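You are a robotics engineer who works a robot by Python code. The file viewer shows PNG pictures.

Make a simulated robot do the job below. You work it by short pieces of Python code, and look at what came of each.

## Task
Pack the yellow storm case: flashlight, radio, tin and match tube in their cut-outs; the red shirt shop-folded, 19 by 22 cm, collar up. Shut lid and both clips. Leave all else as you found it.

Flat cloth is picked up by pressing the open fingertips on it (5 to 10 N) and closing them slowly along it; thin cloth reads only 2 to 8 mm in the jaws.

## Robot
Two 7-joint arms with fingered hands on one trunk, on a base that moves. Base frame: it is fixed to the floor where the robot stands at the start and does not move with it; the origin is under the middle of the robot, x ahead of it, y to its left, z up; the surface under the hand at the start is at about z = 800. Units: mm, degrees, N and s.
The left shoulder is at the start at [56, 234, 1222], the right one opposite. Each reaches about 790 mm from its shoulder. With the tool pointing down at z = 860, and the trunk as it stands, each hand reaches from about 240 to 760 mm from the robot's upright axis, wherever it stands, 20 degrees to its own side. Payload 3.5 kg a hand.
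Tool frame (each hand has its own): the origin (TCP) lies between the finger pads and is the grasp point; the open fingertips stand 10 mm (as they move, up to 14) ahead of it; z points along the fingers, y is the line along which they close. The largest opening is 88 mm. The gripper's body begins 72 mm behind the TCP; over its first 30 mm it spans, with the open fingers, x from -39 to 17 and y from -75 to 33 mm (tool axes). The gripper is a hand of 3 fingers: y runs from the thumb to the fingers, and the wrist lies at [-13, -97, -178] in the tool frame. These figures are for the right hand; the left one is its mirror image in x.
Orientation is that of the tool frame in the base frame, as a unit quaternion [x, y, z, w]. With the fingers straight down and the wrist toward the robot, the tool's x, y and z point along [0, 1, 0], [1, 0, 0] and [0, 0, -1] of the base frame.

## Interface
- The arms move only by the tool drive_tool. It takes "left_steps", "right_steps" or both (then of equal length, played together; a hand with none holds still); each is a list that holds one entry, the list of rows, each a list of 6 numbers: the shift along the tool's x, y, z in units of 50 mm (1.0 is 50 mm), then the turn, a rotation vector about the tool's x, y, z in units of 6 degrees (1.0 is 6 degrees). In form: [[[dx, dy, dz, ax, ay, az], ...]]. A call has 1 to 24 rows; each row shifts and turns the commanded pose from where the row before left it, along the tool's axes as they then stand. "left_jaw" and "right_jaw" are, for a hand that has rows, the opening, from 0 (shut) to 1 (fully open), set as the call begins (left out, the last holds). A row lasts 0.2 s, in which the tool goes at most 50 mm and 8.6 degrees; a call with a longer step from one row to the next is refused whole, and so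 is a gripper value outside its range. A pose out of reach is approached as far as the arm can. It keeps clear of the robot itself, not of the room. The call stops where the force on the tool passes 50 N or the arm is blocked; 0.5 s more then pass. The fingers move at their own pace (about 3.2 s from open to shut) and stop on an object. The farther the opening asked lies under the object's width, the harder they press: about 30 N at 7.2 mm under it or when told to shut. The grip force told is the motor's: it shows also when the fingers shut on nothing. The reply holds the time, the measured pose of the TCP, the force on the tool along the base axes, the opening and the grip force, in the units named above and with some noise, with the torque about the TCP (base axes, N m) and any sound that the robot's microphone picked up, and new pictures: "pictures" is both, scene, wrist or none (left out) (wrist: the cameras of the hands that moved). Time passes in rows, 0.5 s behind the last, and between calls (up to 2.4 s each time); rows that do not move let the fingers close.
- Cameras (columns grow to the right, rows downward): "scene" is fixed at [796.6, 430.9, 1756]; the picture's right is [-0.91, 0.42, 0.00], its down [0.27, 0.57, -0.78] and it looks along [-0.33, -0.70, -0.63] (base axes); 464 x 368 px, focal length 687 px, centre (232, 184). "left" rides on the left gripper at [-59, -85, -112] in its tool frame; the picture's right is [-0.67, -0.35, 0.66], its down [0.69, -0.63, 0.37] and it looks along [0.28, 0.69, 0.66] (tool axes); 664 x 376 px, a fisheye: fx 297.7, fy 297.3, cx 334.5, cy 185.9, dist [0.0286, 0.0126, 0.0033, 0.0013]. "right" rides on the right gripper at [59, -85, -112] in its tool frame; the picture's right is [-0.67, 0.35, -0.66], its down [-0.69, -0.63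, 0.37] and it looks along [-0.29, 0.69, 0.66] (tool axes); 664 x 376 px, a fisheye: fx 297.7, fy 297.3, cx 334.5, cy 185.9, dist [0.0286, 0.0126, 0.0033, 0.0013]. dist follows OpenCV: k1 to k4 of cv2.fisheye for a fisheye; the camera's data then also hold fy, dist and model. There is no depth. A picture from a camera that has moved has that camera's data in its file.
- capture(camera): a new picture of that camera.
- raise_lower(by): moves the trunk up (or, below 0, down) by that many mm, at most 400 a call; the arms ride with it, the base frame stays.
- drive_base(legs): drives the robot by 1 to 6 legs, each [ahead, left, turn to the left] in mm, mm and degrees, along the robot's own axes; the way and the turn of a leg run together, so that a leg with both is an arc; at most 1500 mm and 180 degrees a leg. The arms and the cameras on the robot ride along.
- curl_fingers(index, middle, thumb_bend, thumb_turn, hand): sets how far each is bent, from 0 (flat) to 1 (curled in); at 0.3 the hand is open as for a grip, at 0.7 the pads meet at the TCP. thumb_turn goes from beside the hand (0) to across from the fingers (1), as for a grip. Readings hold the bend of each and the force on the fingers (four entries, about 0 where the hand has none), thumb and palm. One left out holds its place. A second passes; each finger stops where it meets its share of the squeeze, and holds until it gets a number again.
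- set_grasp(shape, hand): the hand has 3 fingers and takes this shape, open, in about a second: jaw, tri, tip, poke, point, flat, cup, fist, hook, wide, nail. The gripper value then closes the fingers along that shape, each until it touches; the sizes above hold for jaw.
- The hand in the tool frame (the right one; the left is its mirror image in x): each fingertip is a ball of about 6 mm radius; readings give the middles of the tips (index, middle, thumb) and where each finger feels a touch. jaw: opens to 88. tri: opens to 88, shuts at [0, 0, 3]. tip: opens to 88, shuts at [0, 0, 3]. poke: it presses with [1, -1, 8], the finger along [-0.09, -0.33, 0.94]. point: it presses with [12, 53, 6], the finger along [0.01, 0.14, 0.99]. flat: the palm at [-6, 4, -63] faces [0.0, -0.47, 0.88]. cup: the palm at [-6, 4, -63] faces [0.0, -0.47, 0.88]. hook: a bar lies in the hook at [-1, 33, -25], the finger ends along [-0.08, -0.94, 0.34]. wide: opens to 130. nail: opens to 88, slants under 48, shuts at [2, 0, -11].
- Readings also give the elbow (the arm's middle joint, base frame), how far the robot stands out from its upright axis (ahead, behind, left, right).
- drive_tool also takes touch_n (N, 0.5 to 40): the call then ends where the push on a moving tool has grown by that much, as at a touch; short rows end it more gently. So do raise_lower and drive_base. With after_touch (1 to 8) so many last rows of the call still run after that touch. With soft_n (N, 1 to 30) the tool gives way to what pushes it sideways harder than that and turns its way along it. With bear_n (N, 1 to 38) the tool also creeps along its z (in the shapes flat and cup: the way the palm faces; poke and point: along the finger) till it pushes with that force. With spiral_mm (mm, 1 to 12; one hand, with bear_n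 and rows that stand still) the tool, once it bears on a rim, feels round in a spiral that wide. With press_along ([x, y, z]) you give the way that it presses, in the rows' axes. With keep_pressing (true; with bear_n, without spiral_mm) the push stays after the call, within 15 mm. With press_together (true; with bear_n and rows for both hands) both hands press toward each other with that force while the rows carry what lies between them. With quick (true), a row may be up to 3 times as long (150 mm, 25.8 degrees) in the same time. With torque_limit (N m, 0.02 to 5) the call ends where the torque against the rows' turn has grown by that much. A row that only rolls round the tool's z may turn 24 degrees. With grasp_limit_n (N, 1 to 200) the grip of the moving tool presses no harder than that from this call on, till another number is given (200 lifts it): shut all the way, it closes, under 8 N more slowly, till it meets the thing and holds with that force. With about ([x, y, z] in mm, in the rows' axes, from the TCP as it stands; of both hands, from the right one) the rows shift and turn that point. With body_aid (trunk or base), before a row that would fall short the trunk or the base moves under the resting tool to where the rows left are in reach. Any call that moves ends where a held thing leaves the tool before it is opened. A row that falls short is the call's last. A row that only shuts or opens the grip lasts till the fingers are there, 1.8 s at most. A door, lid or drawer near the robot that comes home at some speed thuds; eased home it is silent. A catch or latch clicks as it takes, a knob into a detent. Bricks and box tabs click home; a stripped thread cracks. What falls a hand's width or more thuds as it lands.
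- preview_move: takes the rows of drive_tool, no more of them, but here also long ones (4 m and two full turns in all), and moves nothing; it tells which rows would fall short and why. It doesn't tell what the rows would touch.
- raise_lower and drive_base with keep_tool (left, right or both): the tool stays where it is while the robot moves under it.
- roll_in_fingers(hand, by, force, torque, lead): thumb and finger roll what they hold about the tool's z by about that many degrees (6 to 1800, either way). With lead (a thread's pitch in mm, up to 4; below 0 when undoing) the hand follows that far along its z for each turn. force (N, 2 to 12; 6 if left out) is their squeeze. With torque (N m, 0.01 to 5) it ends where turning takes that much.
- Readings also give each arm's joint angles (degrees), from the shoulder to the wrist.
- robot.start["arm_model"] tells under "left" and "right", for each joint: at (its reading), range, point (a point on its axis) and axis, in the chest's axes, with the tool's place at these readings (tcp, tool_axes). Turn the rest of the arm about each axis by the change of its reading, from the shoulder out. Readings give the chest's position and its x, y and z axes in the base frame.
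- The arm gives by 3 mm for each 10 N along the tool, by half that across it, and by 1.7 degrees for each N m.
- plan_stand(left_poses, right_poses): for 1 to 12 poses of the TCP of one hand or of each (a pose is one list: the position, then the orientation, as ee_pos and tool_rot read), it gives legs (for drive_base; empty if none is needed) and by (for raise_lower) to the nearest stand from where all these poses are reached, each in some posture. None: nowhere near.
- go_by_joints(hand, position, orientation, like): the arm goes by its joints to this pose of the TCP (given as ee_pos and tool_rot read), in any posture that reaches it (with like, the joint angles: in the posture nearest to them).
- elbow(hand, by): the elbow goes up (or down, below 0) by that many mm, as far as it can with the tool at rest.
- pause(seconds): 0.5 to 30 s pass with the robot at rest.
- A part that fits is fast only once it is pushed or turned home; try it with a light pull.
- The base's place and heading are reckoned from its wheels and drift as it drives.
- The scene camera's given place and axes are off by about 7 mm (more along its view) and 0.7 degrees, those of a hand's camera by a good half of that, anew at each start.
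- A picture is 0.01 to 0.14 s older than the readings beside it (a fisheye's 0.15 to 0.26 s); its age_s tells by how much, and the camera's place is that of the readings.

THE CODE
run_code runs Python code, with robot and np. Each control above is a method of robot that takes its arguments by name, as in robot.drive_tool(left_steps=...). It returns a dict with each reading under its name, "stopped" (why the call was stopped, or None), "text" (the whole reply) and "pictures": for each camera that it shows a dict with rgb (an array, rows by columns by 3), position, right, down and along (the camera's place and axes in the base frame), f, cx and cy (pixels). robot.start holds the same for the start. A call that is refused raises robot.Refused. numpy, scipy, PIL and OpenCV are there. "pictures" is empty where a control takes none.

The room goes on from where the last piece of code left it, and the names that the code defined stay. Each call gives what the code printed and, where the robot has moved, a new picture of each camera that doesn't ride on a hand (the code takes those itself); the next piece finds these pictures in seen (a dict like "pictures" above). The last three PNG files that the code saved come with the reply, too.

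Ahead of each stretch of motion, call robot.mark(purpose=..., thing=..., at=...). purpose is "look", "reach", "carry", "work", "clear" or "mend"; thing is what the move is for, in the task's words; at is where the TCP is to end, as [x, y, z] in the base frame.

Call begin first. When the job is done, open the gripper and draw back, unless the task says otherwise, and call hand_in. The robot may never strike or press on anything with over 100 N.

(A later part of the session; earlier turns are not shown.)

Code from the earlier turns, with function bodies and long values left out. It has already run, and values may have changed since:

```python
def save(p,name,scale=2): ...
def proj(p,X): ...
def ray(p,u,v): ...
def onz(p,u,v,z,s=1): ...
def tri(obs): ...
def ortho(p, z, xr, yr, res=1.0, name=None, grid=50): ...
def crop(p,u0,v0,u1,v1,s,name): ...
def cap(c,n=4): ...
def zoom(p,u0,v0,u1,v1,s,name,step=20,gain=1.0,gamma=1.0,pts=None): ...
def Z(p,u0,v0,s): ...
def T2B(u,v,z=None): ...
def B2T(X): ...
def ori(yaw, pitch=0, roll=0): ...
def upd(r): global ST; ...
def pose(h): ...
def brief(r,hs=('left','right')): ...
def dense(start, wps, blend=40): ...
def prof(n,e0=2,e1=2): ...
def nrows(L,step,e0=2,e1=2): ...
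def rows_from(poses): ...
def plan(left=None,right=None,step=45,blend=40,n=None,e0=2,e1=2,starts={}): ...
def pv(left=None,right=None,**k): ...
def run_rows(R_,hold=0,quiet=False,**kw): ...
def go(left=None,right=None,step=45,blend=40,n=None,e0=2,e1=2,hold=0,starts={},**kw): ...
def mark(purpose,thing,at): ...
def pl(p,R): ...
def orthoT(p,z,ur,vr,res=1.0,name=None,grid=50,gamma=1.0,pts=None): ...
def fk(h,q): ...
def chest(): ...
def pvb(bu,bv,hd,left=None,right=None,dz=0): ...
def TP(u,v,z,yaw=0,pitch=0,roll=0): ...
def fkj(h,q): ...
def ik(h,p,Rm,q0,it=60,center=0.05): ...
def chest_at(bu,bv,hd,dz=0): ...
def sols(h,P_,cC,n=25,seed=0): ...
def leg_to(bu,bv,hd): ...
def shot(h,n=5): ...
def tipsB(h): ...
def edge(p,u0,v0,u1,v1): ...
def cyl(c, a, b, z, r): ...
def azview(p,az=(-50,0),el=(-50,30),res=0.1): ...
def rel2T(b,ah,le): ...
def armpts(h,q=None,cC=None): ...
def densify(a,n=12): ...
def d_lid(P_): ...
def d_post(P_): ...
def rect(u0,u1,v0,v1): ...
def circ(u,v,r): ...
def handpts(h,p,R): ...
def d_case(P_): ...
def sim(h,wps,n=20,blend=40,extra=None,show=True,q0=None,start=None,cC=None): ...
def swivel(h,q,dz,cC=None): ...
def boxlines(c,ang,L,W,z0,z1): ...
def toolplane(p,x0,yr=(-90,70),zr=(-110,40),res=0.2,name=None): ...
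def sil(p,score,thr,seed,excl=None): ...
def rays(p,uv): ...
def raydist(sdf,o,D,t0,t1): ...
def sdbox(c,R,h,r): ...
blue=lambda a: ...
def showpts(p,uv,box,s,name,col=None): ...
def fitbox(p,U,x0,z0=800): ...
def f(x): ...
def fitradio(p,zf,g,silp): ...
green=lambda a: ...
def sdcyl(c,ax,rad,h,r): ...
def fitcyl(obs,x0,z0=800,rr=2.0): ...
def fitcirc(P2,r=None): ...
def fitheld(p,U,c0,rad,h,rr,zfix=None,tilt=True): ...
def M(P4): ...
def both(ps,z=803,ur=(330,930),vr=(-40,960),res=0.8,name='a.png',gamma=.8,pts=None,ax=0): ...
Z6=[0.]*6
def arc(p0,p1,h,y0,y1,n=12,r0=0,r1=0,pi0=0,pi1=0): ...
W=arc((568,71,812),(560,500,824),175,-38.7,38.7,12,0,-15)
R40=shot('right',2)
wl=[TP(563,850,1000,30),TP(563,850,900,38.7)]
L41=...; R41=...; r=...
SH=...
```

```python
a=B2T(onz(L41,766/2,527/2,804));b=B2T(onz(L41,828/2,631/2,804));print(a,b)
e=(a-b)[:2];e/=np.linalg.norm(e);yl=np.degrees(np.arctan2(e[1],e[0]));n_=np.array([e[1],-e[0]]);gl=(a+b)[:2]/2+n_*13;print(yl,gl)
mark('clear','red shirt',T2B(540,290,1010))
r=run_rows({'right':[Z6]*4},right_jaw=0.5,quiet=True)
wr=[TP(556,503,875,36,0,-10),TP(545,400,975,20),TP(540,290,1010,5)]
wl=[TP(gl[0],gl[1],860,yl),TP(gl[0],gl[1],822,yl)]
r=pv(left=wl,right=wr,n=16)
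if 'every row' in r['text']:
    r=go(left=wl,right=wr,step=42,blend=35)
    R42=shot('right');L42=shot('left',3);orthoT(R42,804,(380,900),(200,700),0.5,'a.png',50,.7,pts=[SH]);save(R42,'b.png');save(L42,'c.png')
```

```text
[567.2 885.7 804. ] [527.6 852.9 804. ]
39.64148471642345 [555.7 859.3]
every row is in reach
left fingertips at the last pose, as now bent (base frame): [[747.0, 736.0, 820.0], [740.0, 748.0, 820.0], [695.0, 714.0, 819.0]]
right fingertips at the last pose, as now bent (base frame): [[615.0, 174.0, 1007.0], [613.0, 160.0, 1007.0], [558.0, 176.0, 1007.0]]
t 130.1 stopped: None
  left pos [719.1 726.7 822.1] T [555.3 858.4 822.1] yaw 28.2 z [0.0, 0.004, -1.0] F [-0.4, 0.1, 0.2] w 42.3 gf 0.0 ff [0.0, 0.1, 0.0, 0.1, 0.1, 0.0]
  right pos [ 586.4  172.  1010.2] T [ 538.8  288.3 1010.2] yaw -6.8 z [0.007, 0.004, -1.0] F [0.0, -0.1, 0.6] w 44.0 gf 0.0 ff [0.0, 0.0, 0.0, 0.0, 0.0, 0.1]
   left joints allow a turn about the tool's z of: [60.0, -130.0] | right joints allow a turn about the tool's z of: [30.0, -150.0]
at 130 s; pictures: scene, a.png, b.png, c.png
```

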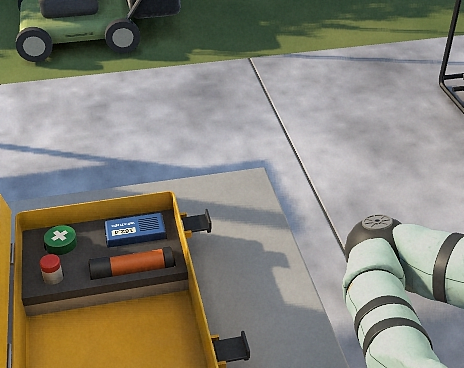

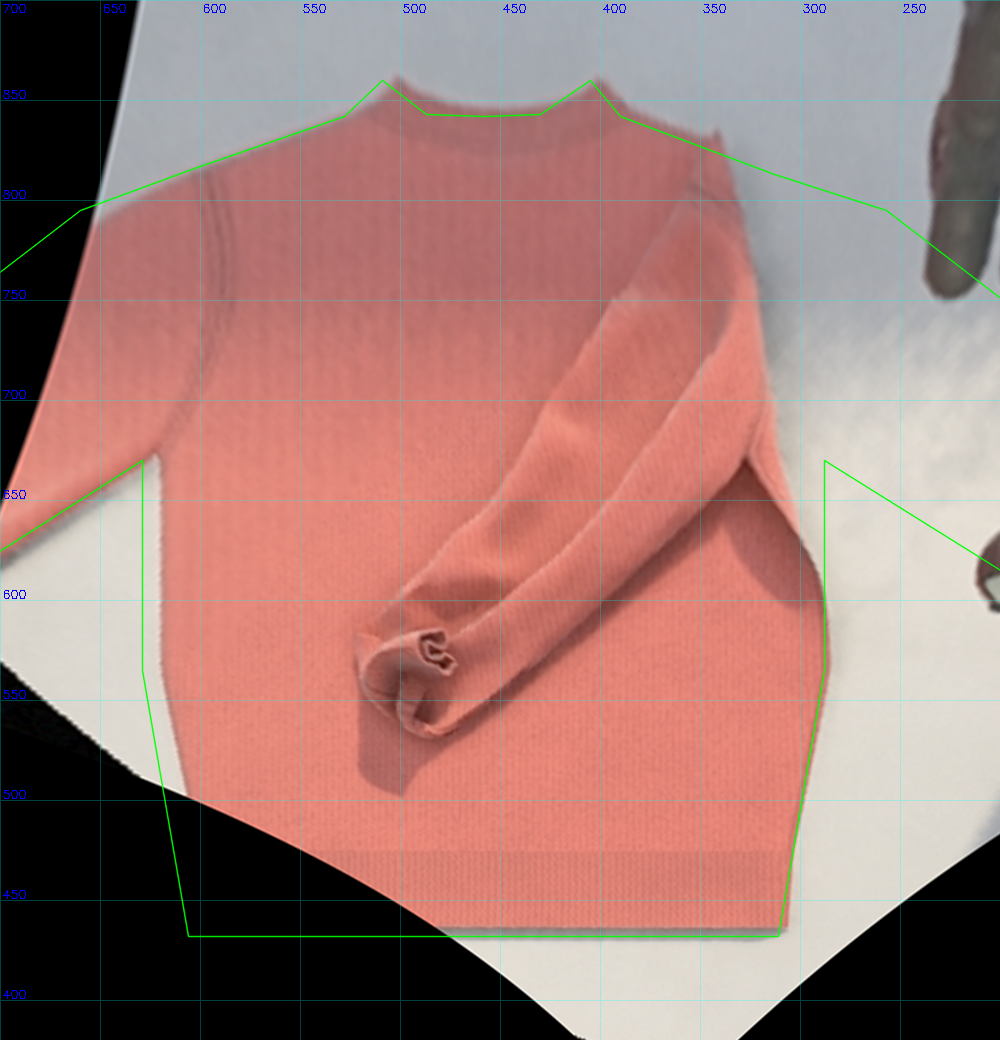

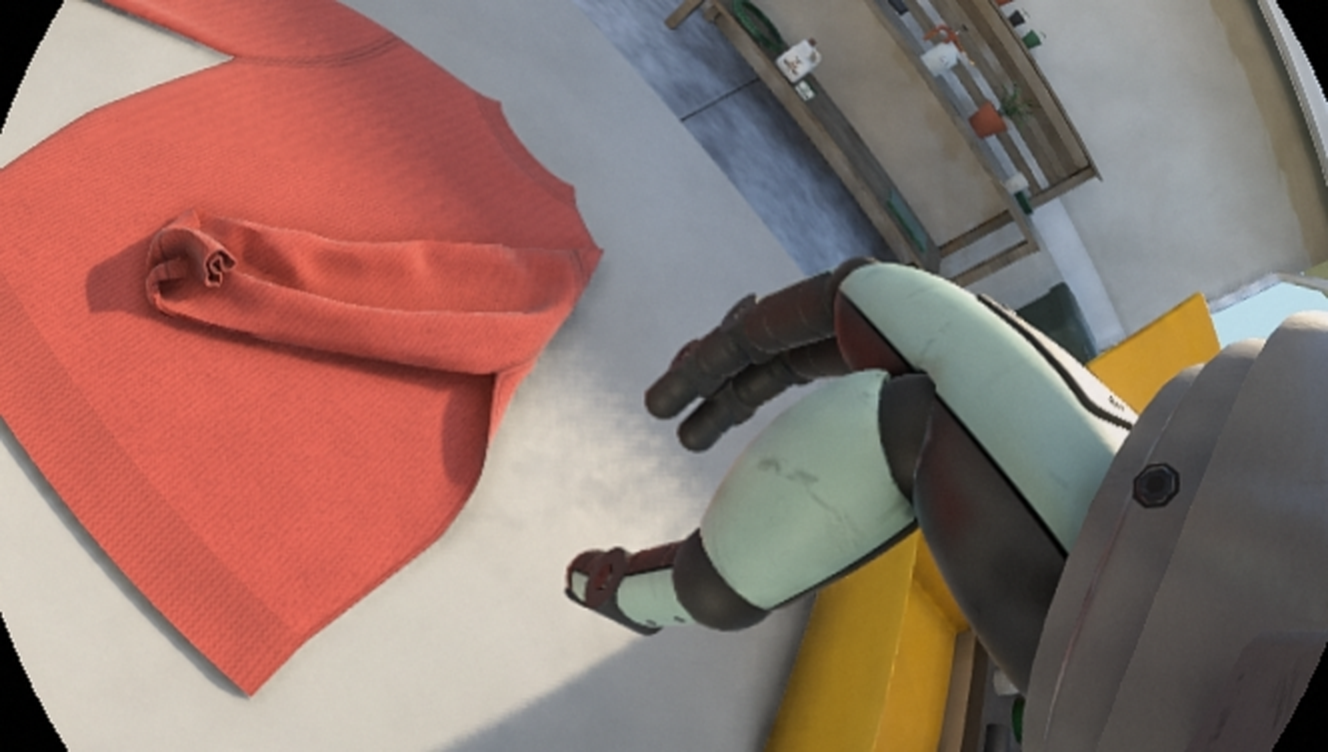

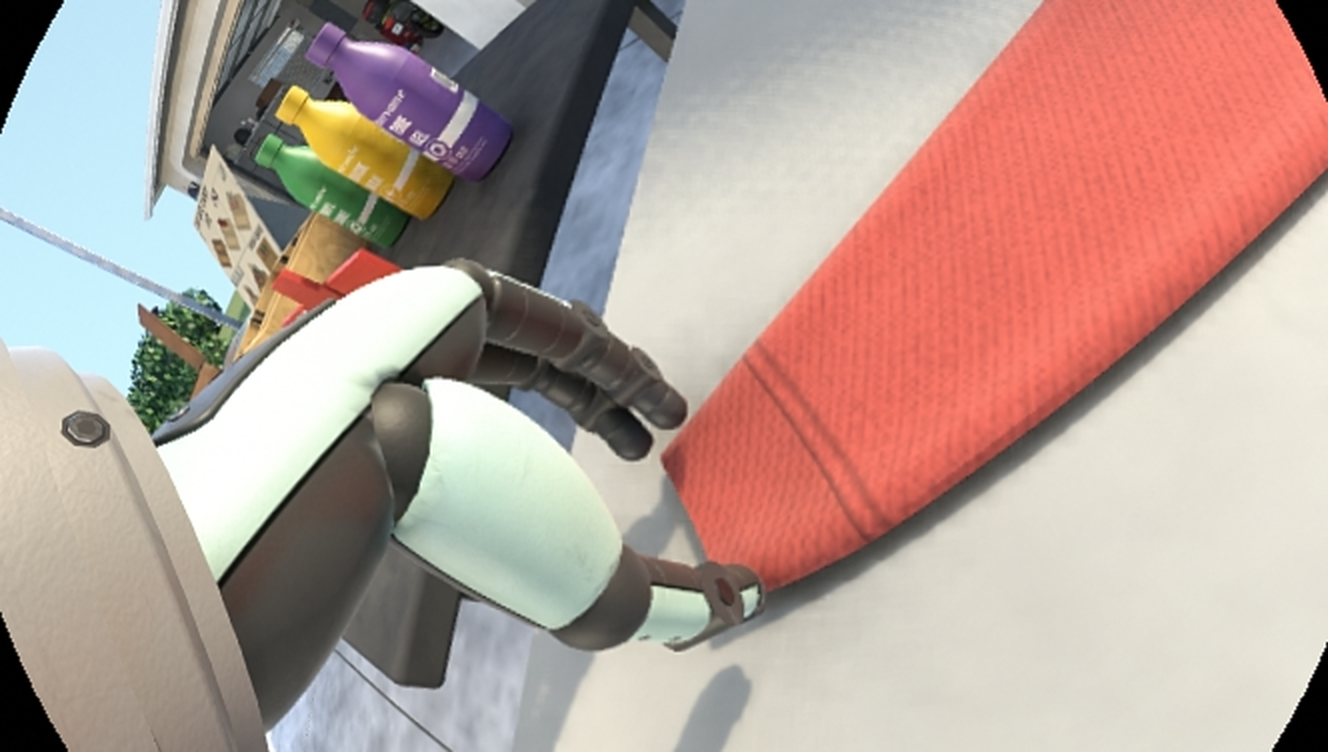

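```python
r=upd(robot.pause(seconds=2.0))
R43=shot('right')
zoom(R42,40,80,200,190,7,'a.png',gamma=.8,step=10);zoom(R43,40,80,200,190,7,'b.png',gamma=.8,step=10)
zoom(R43,190,80,330,260,6,'c.png',gamma=.8,step=10)
```

```text
at 132 s; pictures: scene, a.png, b.png, c.png
```

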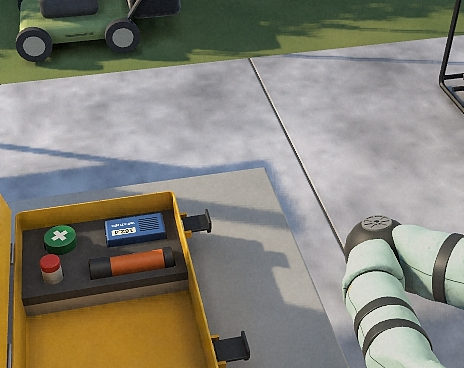

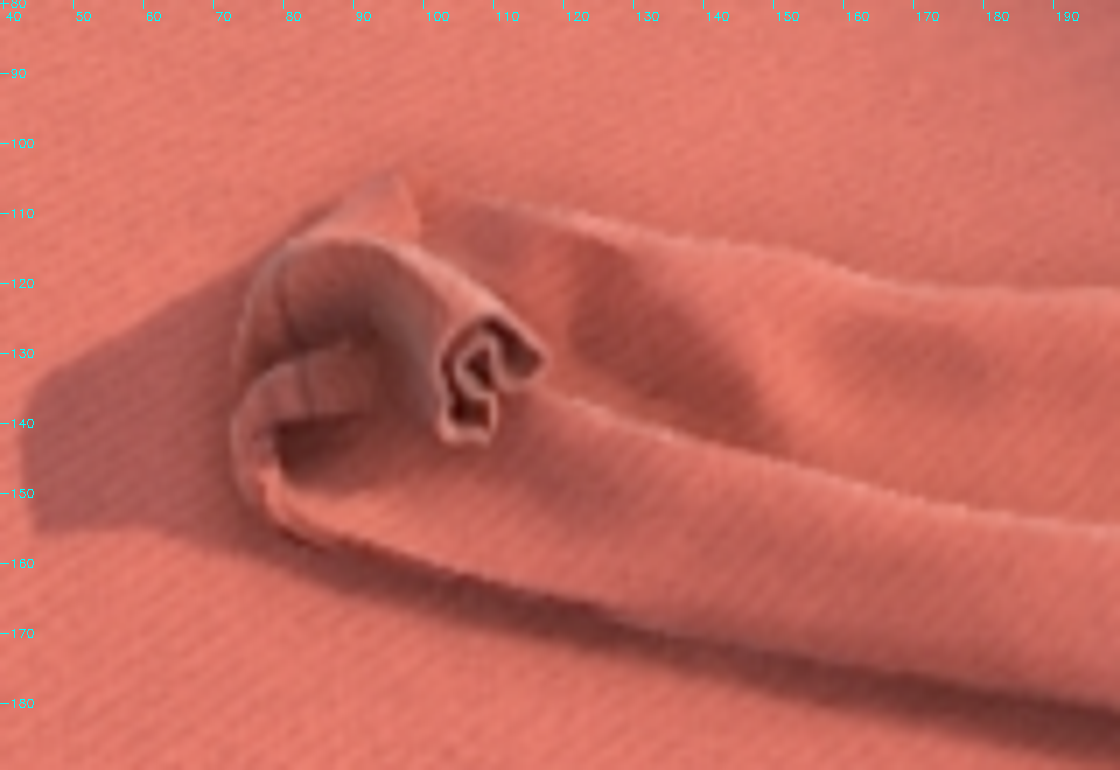

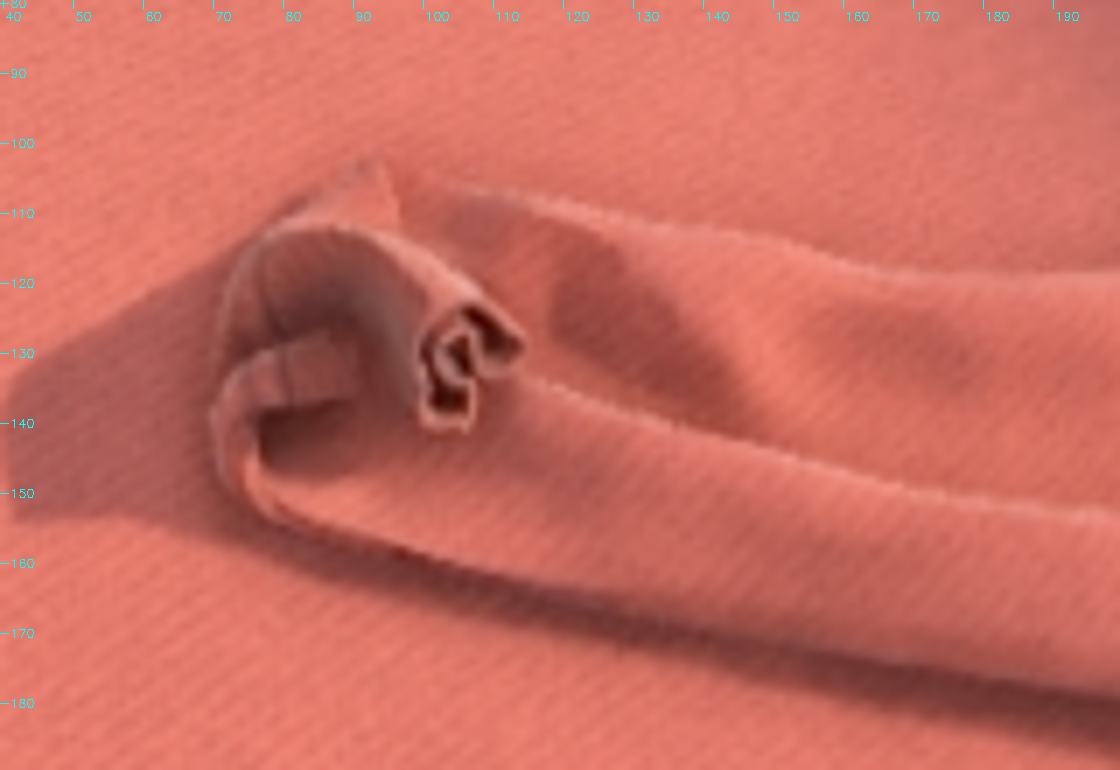

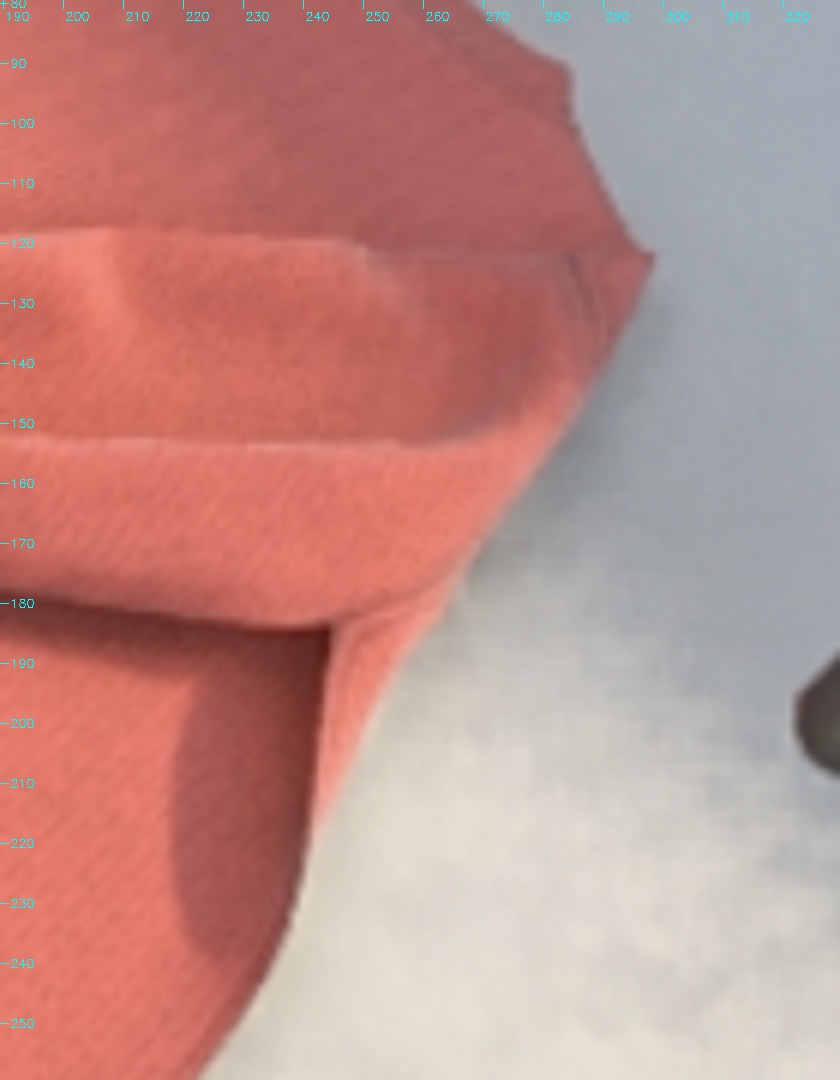

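```python
orthoT(R43,803,(380,900),(200,700),0.5,'c.png',50,.7,pts=[SH])
wl=[TP(555,840,890,35),TP(552,620,930,5),TP(550,490,900,-10)]
wr=[TP(480,300,930,60),TP(452,316,850,85)]
r=pv(left=wl,right=wr,n=16)
if 'every row' in r['text']:
    mark('reach','red shirt',T2B(452,316,810))
    r=go(left=wl,right=wr,step=42,blend=50,hold=1,right_jaw=0.2,left_jaw=0.45)
    R44=shot('right');L44=shot('left');save(L44,'a.png');save(R44,'b.png')
```

```text
every row is in reach
left fingertips at the last pose, as now bent (base frame): [[664.0, 352.0, 897.0], [669.0, 365.0, 897.0], [613.0, 378.0, 897.0]]
right fingertips at the last pose, as now bent (base frame): [[510.0, 245.0, 847.0], [524.0, 241.0, 847.0], [498.0, 189.0, 847.0]]
t 136.2 stopped: None
  left pos [639.8 367.7 899.8] T [551.1 490.8 899.8] yaw -21.6 z [-0.006, 0.001, -1.0] F [-1.0, -0.9, -0.9] w 40.0 gf 0.1 ff [0.0, 0.0, 0.0, 0.0, 0.1, 0.0]
  right pos [506.2 216.1 850.1] T [451.3 315.  850.1] yaw 73.3 z [-0.004, -0.001, -1.0] F [-0.2, 0.0, 1.1] w 16.8 gf 0.1 ff [0.0, 0.0, 0.1, 0.1, 0.0, 0.0]
   left joints allow a turn about the tool's z of: [310.0, -40.0] | right joints allow a turn about the tool's z of: [130.0, -150.0]
at 136 s; pictures: scene, c.png, a.png, b.png
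```

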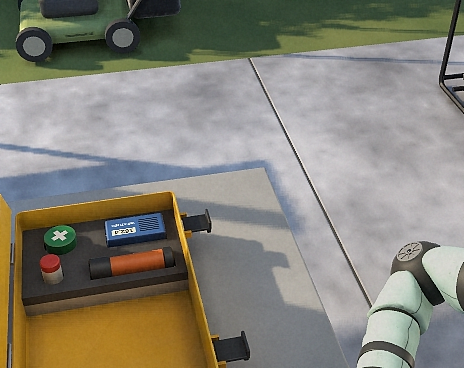

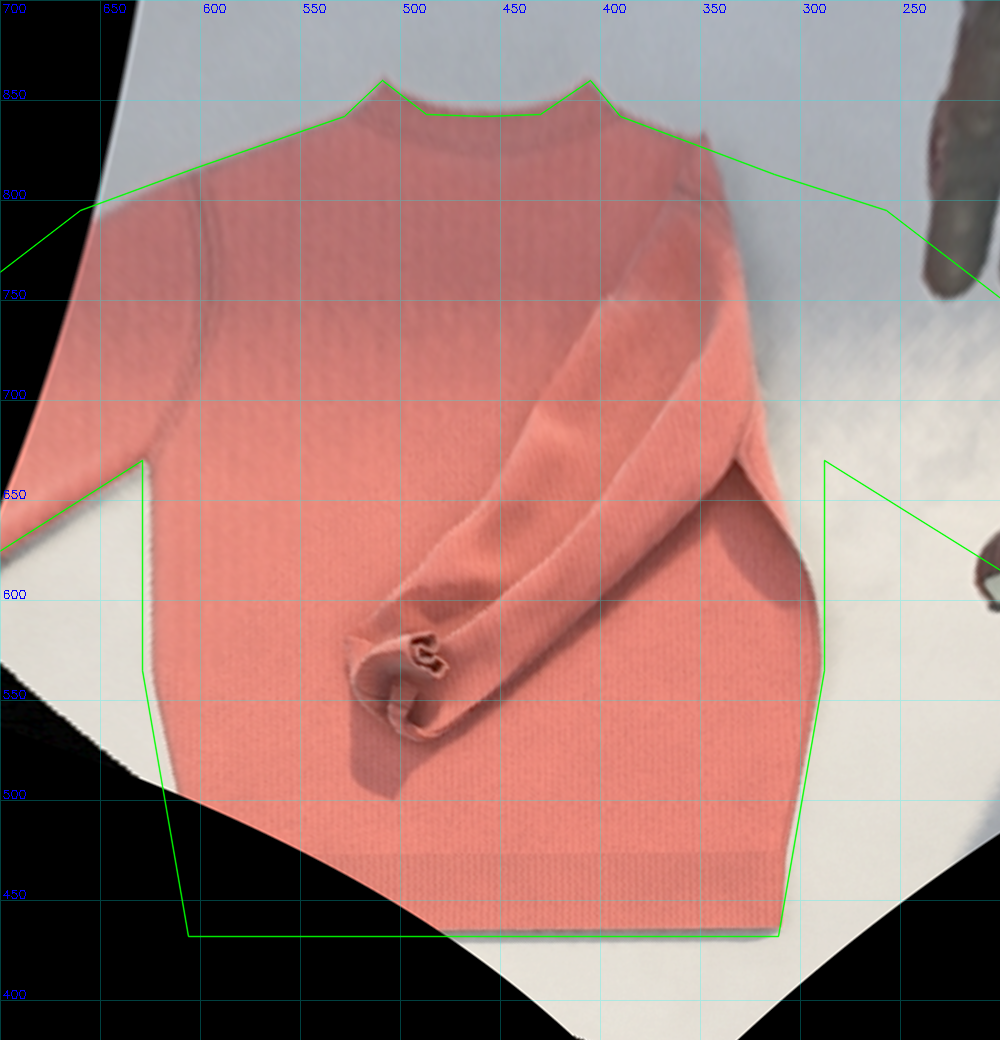

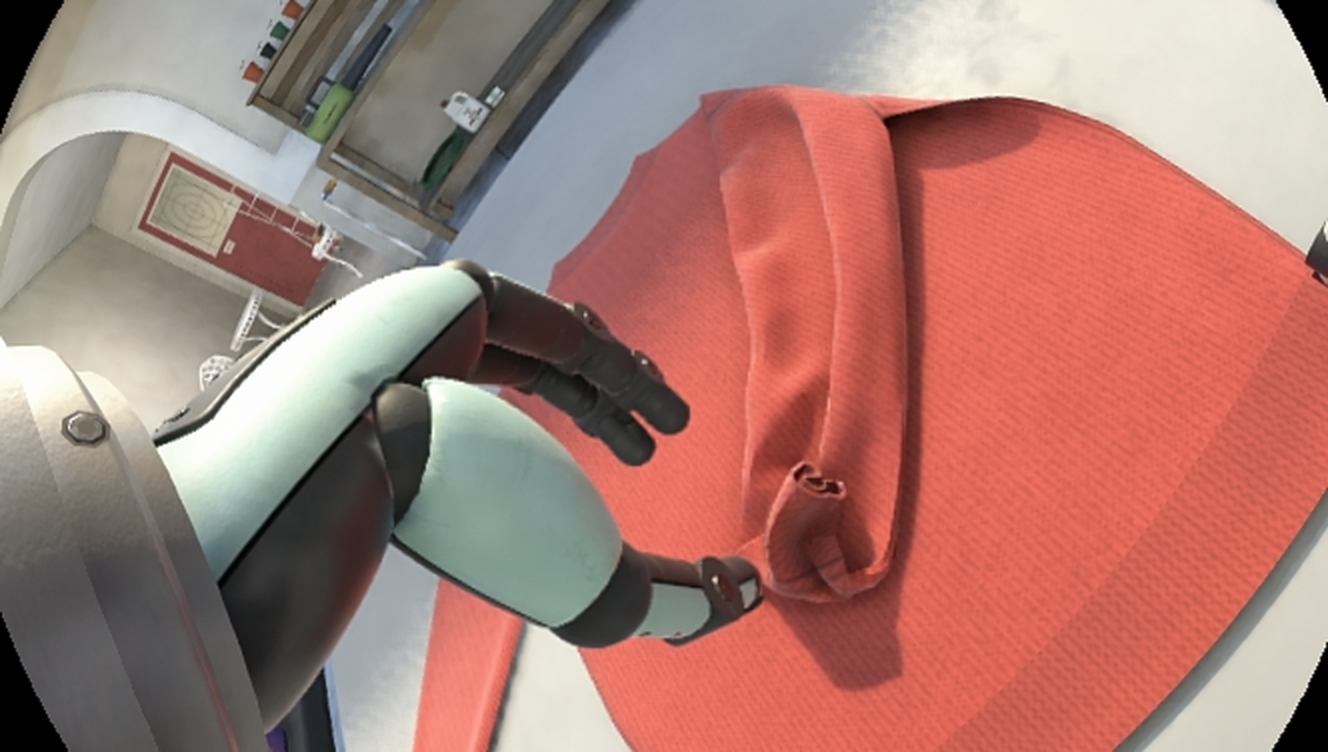

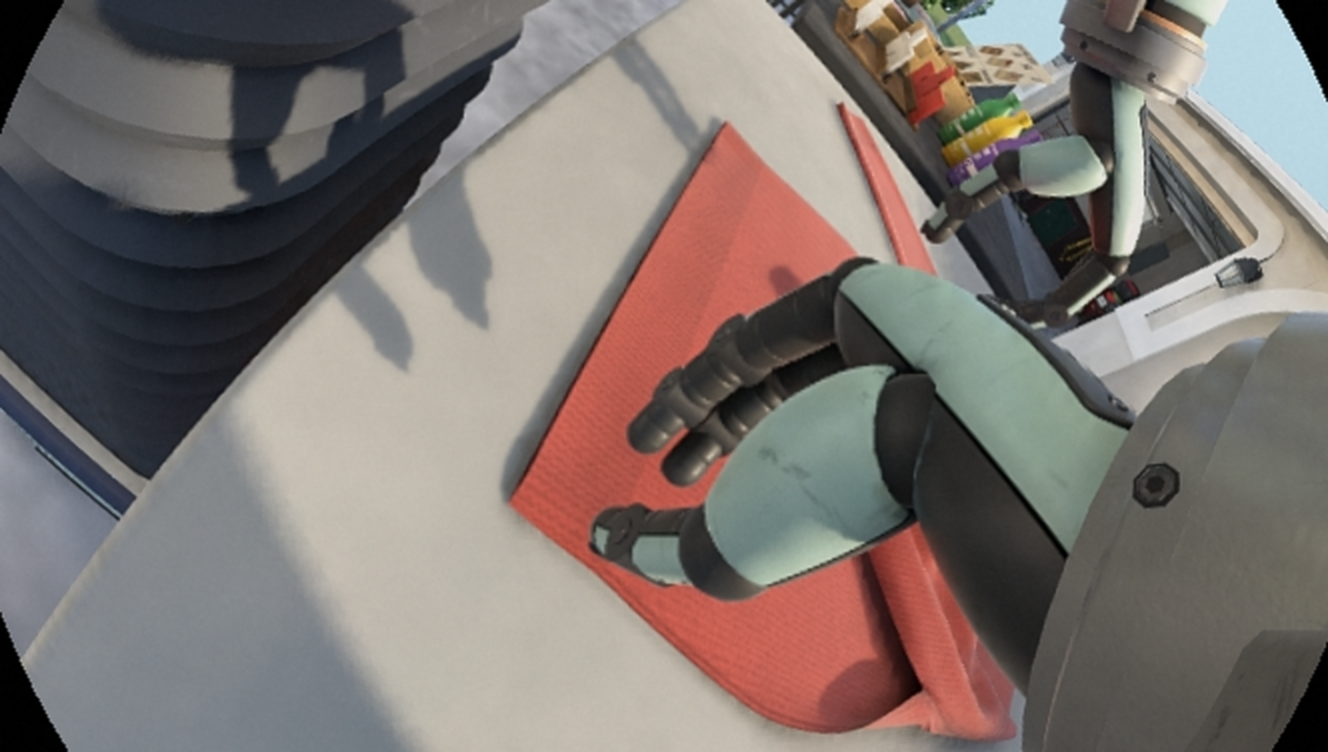

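```python
zoom(L44,360,210,470,320,9,'a.png',gamma=.8,step=10)
z43=Z(R43,40,80,7)
for nm,o in [('cuff end',[z43(462,365),(L44,818,483,2)]),('cuff end far corner',[z43(470,308),(L44,800,466,2)]),('cuff end near corner',[z43(445,430),(L44,843,492,2)]),('U-turn low',[z43(255,495),(L44,880,575,2)]),('armpit',[(R43,244.5,184),(L44,885,120,2),(R44,922,688,2)]),('shoulder tip',[(R43,298.5,122),(L44,700,95,2)]),('collar R',[(R43,284,91),(L44,636,157,2)])]:
    X,e=tri(o);print(nm,B2T(X),e)
print('hem corner',B2T(onz(R44,510,502,802,2)),B2T(onz(R44,727,120,802,2)),'side',B2T(onz(R44,590,568,802,2)),B2T(onz(R44,740,700,802,2)))
```

```text
cuff end [567.6 479.9 817.6] [0.8, 0.8]
cuff end far corner [564.6 476.3 840.3] [0.4, 0.4]
cuff end near corner [563.7 477.7 804.7] [0.8, 0.8]
U-turn low [537.2 493.9 785.4] [0.1, 0.1]
armpit [658.8 332.9 818.3] [0.9, 0.8, 0.2]
shoulder tip [817.5 348.  816.4] [0.0, 0.0]
collar R [854.2 405.4 806.7] [0.0, 0.0]
hem corner [435.7 309.4 802. ] [434.4 608.9 802. ] side [469.5 306.3 802. ] [549.1 292.2 802. ]
at 136 s; pictures: a.png
```

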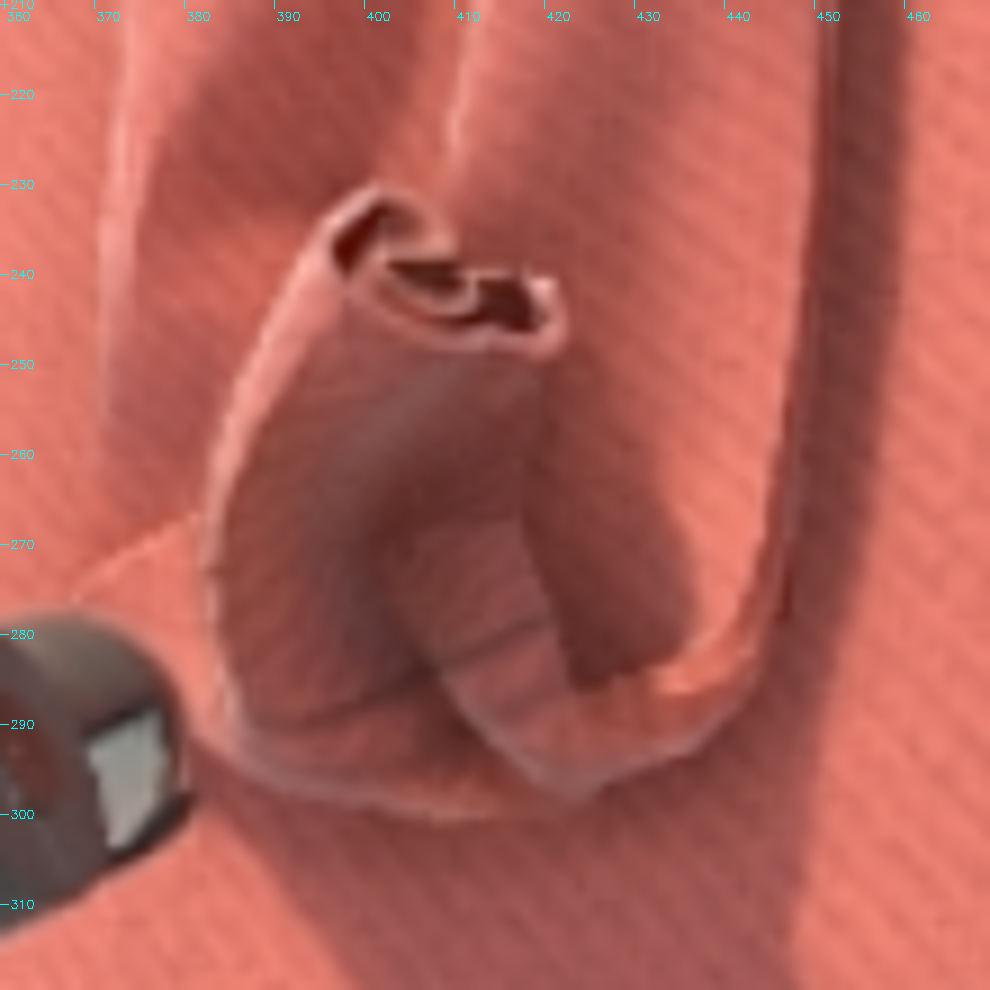

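```python
tp,tR=L42['tool'];th=tp+tR.apply(L42['tips'][2]);sh=onz(L42,732,683,800,2);sun=(th-sh);sun/=sun[2];print('sun per mm height',B2T(sun))
tp,tR=R44['tool']
def by_shadow(p,uv,ps,uvs,zs=804):
    s0=onz(ps,*uvs,zs);d=ray(p,*uv);o=np.array(p['position'])
    A=np.stack([d,-sun],1);t=np.linalg.lstsq(A,s0-o,rcond=None)[0];return B2T(o+d*t[0]),np.linalg.norm(A@t-(s0-o))
print(B2T(onz(L44,855,689,804,2)),B2T(onz(L44,900,676,804,2)),B2T(onz(L44,832,680,804,2)))
for uv,uvs in[((401,231),(427,344.5)),((421,244),(450,338)),((388,250),(416,340))]: print(by_shadow(L44,uv,L44,uvs))
for z in(815,825,835): print(z,[B2T(onz(L44,*uv,z))[:2] for uv in[(409,242),(402,258),(400,275),(400,292)]])
```

```text
sun per mm height [ 1.5 -0.4  1. ]
[506.8 524.9 804. ] [499.  509.1 804. ] [515.3 529.6 804. ]
(array([566.1, 475.4, 839. ]), np.float64(31.884433927924995))
(array([549.5, 472.6, 835.7]), np.float64(21.01307966191273))
(array([567.3, 492.4, 833.9]), np.float64(21.943516439484913))
815 [array([569.2, 481. ]), array([564.7, 493.4]), array([556.4, 503.2]), array([546.9, 511.7])]
825 [array([563.6, 479.2]), array([559.3, 491. ]), array([551.4, 500.3]), array([542.3, 508.4])]
835 [array([557.9, 477.5]), array([553.9, 488.6]), array([546.4, 497.5]), array([537.8, 505.1])]
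at 136 s; pictures: none, as the robot has not moved
```

```python
tp,tR=R44['tool']
for i,uv in((2,(402,360)),(0,(480,316))):
    th=tp+tR.apply(R44['tips'][i]);s_=th-onz(R44,*uv,800,2);print(B2T(s_/s_[2]))
tp,tR=L44['tool'];th=tp+tR.apply(L44['tips'][2]);s_=th-onz(R44,782,273,804,2);print('left thumb',B2T(s_/s_[2]))
th=R44['tool'][0]+R44['tool'][1].apply(R44['tips'][2]);sun=th-onz(R44,402,360,800,2);sun/=sun[2]
for uv,uvs in[((401,231),(427,344.5)),((401,231),(450,338)),((421,244),(450,338)),((388,250),(416,340)),((388,250),(427,344.5))]: print(by_shadow(L44,uv,L44,uvs))
```

```text
[ 1.4 -0.5  1. ]
[ 1.1 -0.6  1. ]
left thumb [ 0.2 -0.2  1. ]
(array([564.4, 474.9, 841.5]), np.float64(27.042526585918313))
(array([560.9, 474. , 847.2]), np.float64(10.45361855270975))
(array([548.4, 472.3, 838. ]), np.float64(16.8250681571162))
(array([565.7, 491.8, 836.3]), np.float64(18.00472029979226))
(array([562.7, 490.5, 841.3]), np.float64(12.745187048222508))
at 136 s; pictures: none, as the robot has not moved
```

```python
r=go(left=[TP(556,484,866,25)],right=[TP(452,317.5,820,85)],step=36,e0=1,e1=1,hold=1)
L45=shot('left');R45=shot('right',3);zoom(L45,320,180,470,330,7,'a.png',gamma=.8,step=10);save(R45,'b.png')
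```

```text
t 138.2 stopped: None
  left pos [643.2 359.9 867. ] T [556.  483.8 867. ] yaw 13.1 z [0.002, -0.001, -1.0] F [0.6, -0.3, -0.4] w 40.0 gf 0.1 ff [0.0, 0.1, 0.0, 0.0, 0.1, 0.1]
  right pos [508.2 219.1 820.1] T [452.7 318.4 820.1] yaw 73.3 z [0.004, -0.003, -1.0] F [-0.2, -0.7, 1.9] w 16.8 gf 0.1 ff [0.1, 0.0, 0.0, 0.0, 0.0, 0.0]
   left joints allow a turn about the tool's z of: [340.0, -10.0] | right joints allow a turn about the tool's z of: [120.0, -110.0]
at 138 s; pictures: scene, a.png, b.png
```

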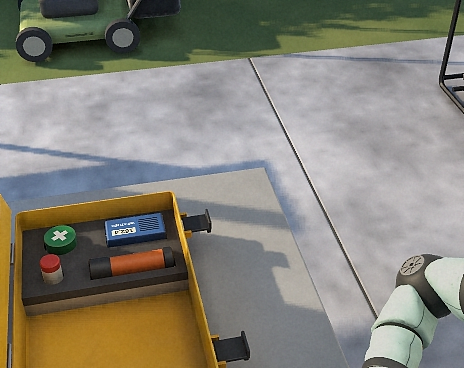

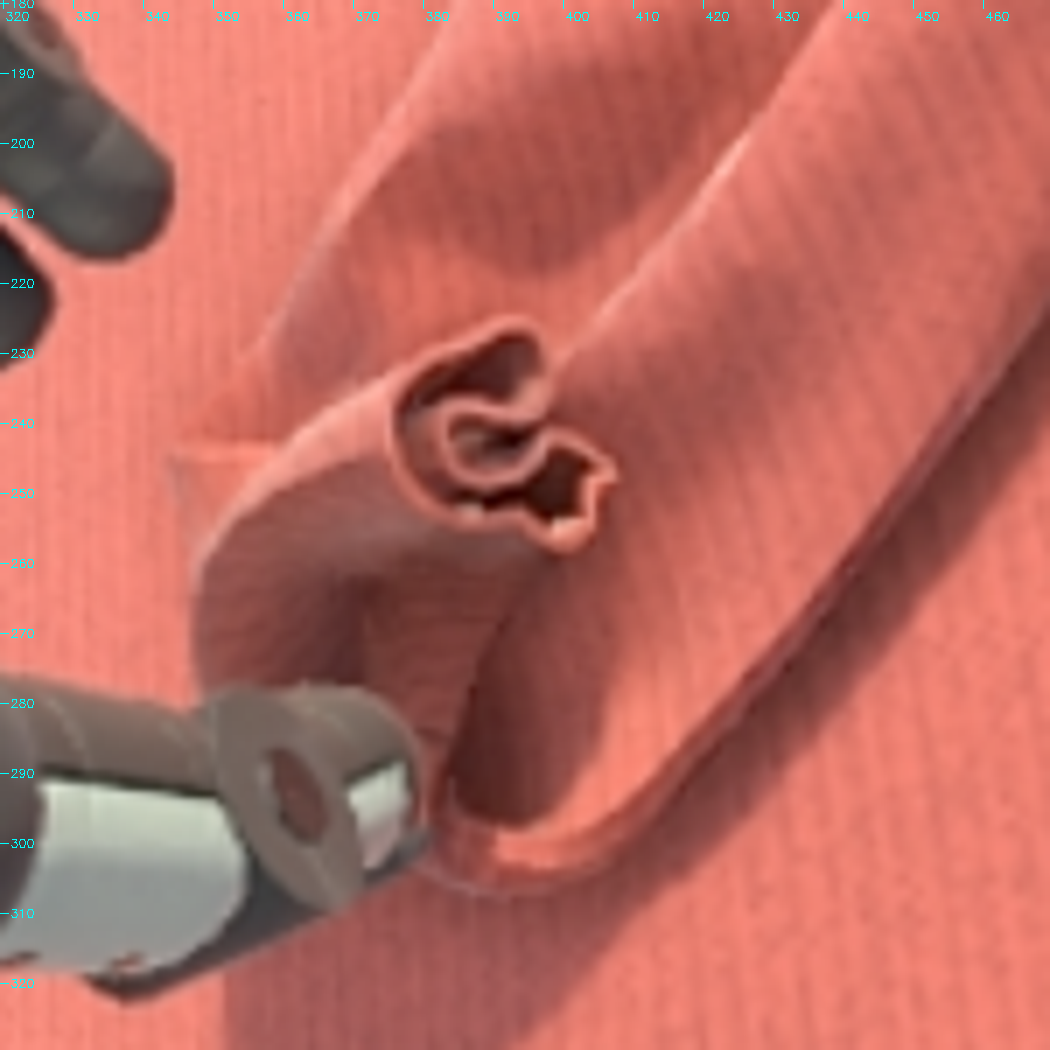

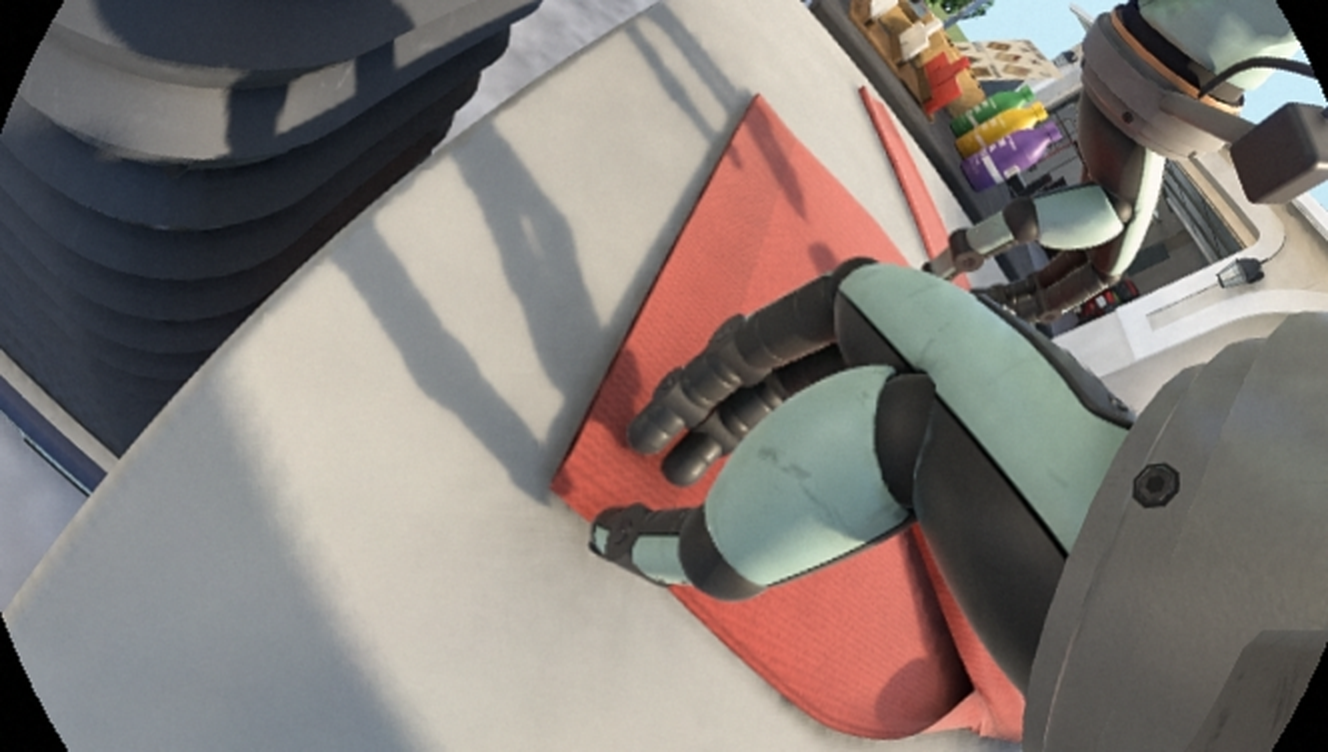

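```python
z44=Z(L44,360,210,9);z45=Z(L45,320,180,7)
for a,b in[((548,353),(565,548)),((548,283),(615,478)),((432,283),(490,445)),((335,258),(392,425)),((452,238),(530,325)),((485,345),(470,525))]:
    X,e=tri([z44(*a),z45(*b)]);print(B2T(X),e)
```

```text
[556.1 477.7 817.2] [0.9, 0.9]
[563.  474.4 812. ] [0.9, 0.9]
[564.  479.1 825.8] [0.5, 0.5]
[563.  480.2 840.3] [1.0, 1.0]
[576.4 478.6 812.8] [2.7, 2.7]
[555.3 479.1 829.9] [0.2, 0.2]
at 138 s; pictures: none, as the robot has not moved
```

```python
mark('reach','red shirt',T2B(560,486,832))
r=go(left=[TP(560,486,832,20)],right=[TP(452,317.5,814,85)],step=16,e0=1,e1=1)
r=run_rows({'left':[Z6]*7,'right':[Z6]*7},left_jaw=0.0,grasp_limit_n=25)
mark('work','red shirt',T2B(452,324,810))
r=run_rows({'right':[Z6]*5},bear_n=6)
r=run_rows({'right':[[0,1.75/50,0,0,0,0]]*4+[Z6]*2},bear_n=6,right_jaw=0.0,grasp_limit_n=25)
print(r['right_fingertips'])
L46=shot('left',3);R46=shot('right',3);save(L46,'a.png');save(R46,'b.png')
```

```text
t 139.4 stopped: None
  left pos [647.5 361.4 831.7] T [559.9 486.2 831.7] yaw 8.2 z [0.0, 0.0, -1.0] F [0.3, -0.1, -0.2] w 40.0 gf 0.1 ff [0.1, 0.0, 0.0, 0.1, 0.0, 0.0]
  right pos [507.4 217.7 814.6] T [452.2 316.9 814.6] yaw 73.0 z [0.0, 0.0, -1.0] F [-0.2, 0.3, 2.4] w 16.8 gf 0.0 ff [0.1, 0.1, 0.1, 0.0, 0.0, 0.1]
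   left joints allow a turn about the tool's z of: [330.0, -20.0] | right joints allow a turn about the tool's z of: [120.0, -110.0]
t 143.2 stopped: None
  left pos [647.5 361.5 831.8] T [559.9 486.3 831.8] yaw 8.2 z [0.0, 0.0, -1.0] F [0.4, -0.1, -0.1] w 0.0 gf 25.2 ff [0.1, 0.1, 0.0, 0.1, 0.1, 0.1]
  right pos [507.6 217.8 814.7] T [452.3 317.  814.7] yaw 73.0 z [0.0, 0.0, -1.0] F [-0.3, 0.4, 2.4] w 16.8 gf 0.0 ff [0.0, 0.0, 0.1, 0.0, 0.0, 0.0]
   left joints allow a turn about the tool's z of: [330.0, -20.0] | right joints allow a turn about the tool's z of: [120.0, -110.0]
t 144.7 stopped: None
  right pos [507.5 217.7 811.3] T [452.3 316.9 811.3] yaw 73.0 z [0.0, 0.002, -1.0] F [0.1, -0.3, 3.2] w 17.1 gf 0.1 ff [0.0, 0.1, 0.1, 0.0, 0.1, 0.0]
   right joints allow a turn about the tool's z of: [120.0, -110.0]
t 146.3 stopped: None
  right pos [509.7 224.9 810.5] T [452.9 324.4 810.5] yaw 73.0 z [0.002, -0.0, -1.0] F [-0.3, 0.5, 3.5] w 0.0 gf 24.7 ff [0.0, 0.0, 0.1, 0.1, 0.1, 0.1]
   right joints allow a turn about the tool's z of: [120.0, -110.0]
[[5.1, -0.3, 3.4], [-8.5, -0.6, 2.3], [-1.5, 2.2, 2.1]]
at 146 s; pictures: scene, a.png, b.png
```

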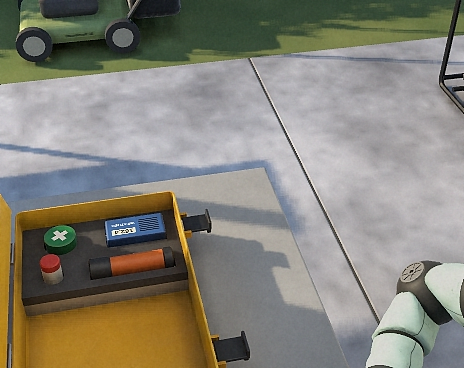

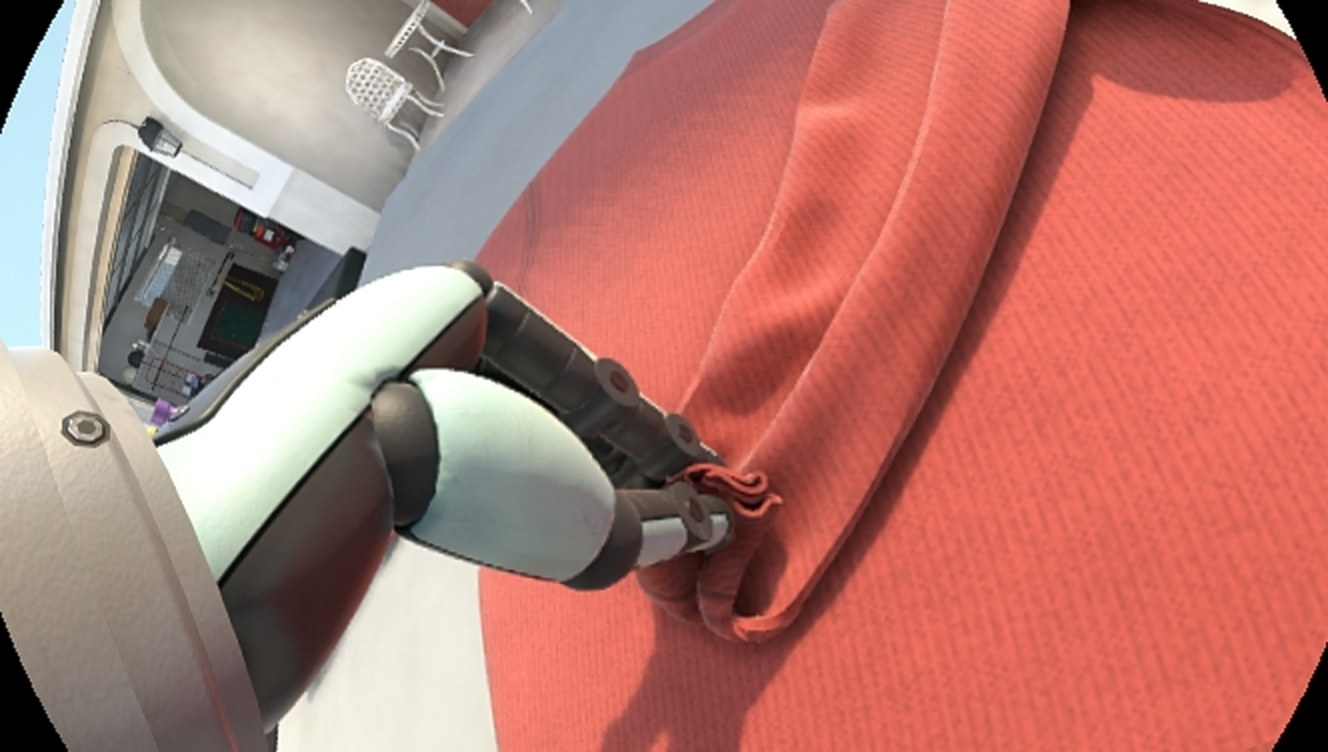

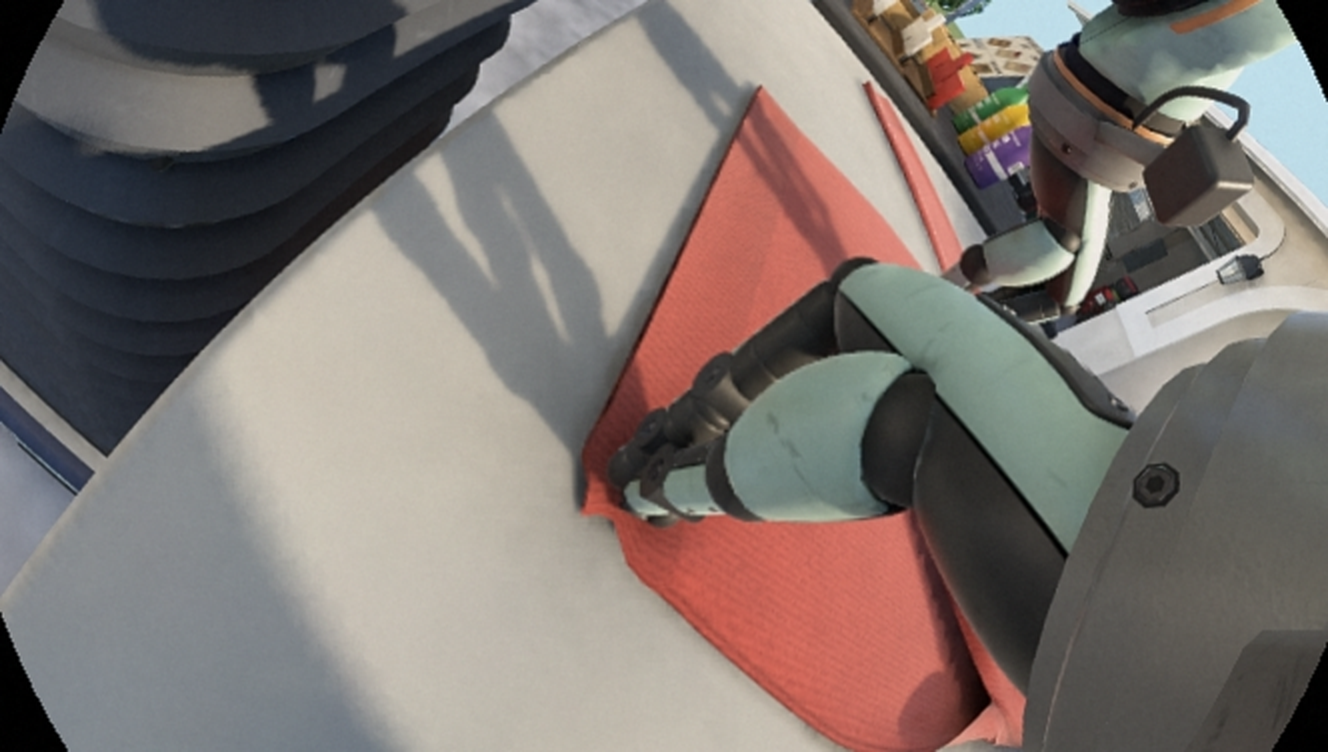

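```python
mark('work','red shirt',T2B(572,615,860))
wl=[TP(562,495,890,12),TP(568,555,930,-10)]
wr=[TP(453,330,830,86),TP(453,348,845,88)]
r=go(left=wl,right=wr,step=28,blend=30,e0=1,e1=1,hold=1)
L47=shot('left',3);R47=shot('right',3);save(L47,'a.png');save(R47,'b.png')
```

```text
t 148.6 stopped: None
  left pos [668.9 426.5 930.3] T [567.5 554.3 930.3] yaw -21.6 z [0.002, -0.003, -1.0] F [0.0, -0.7, -0.8] w 0.0 gf 25.1 ff [0.1, 0.1, 0.0, 0.0, 0.0, 0.0]
  right pos [514.2 247.9 844.4] T [452.6 347.8 844.4] yaw 76.3 z [-0.003, 0.004, -1.0] F [-0.7, -0.5, -0.1] w 0.0 gf 3.4 ff [0.1, 0.0, 0.0, 0.0, 0.0, 0.1]
   left joints allow a turn about the tool's z of: [310.0, -50.0] | right joints allow a turn about the tool's z of: [130.0, -240.0]
at 149 s; pictures: scene, a.png, b.png
```

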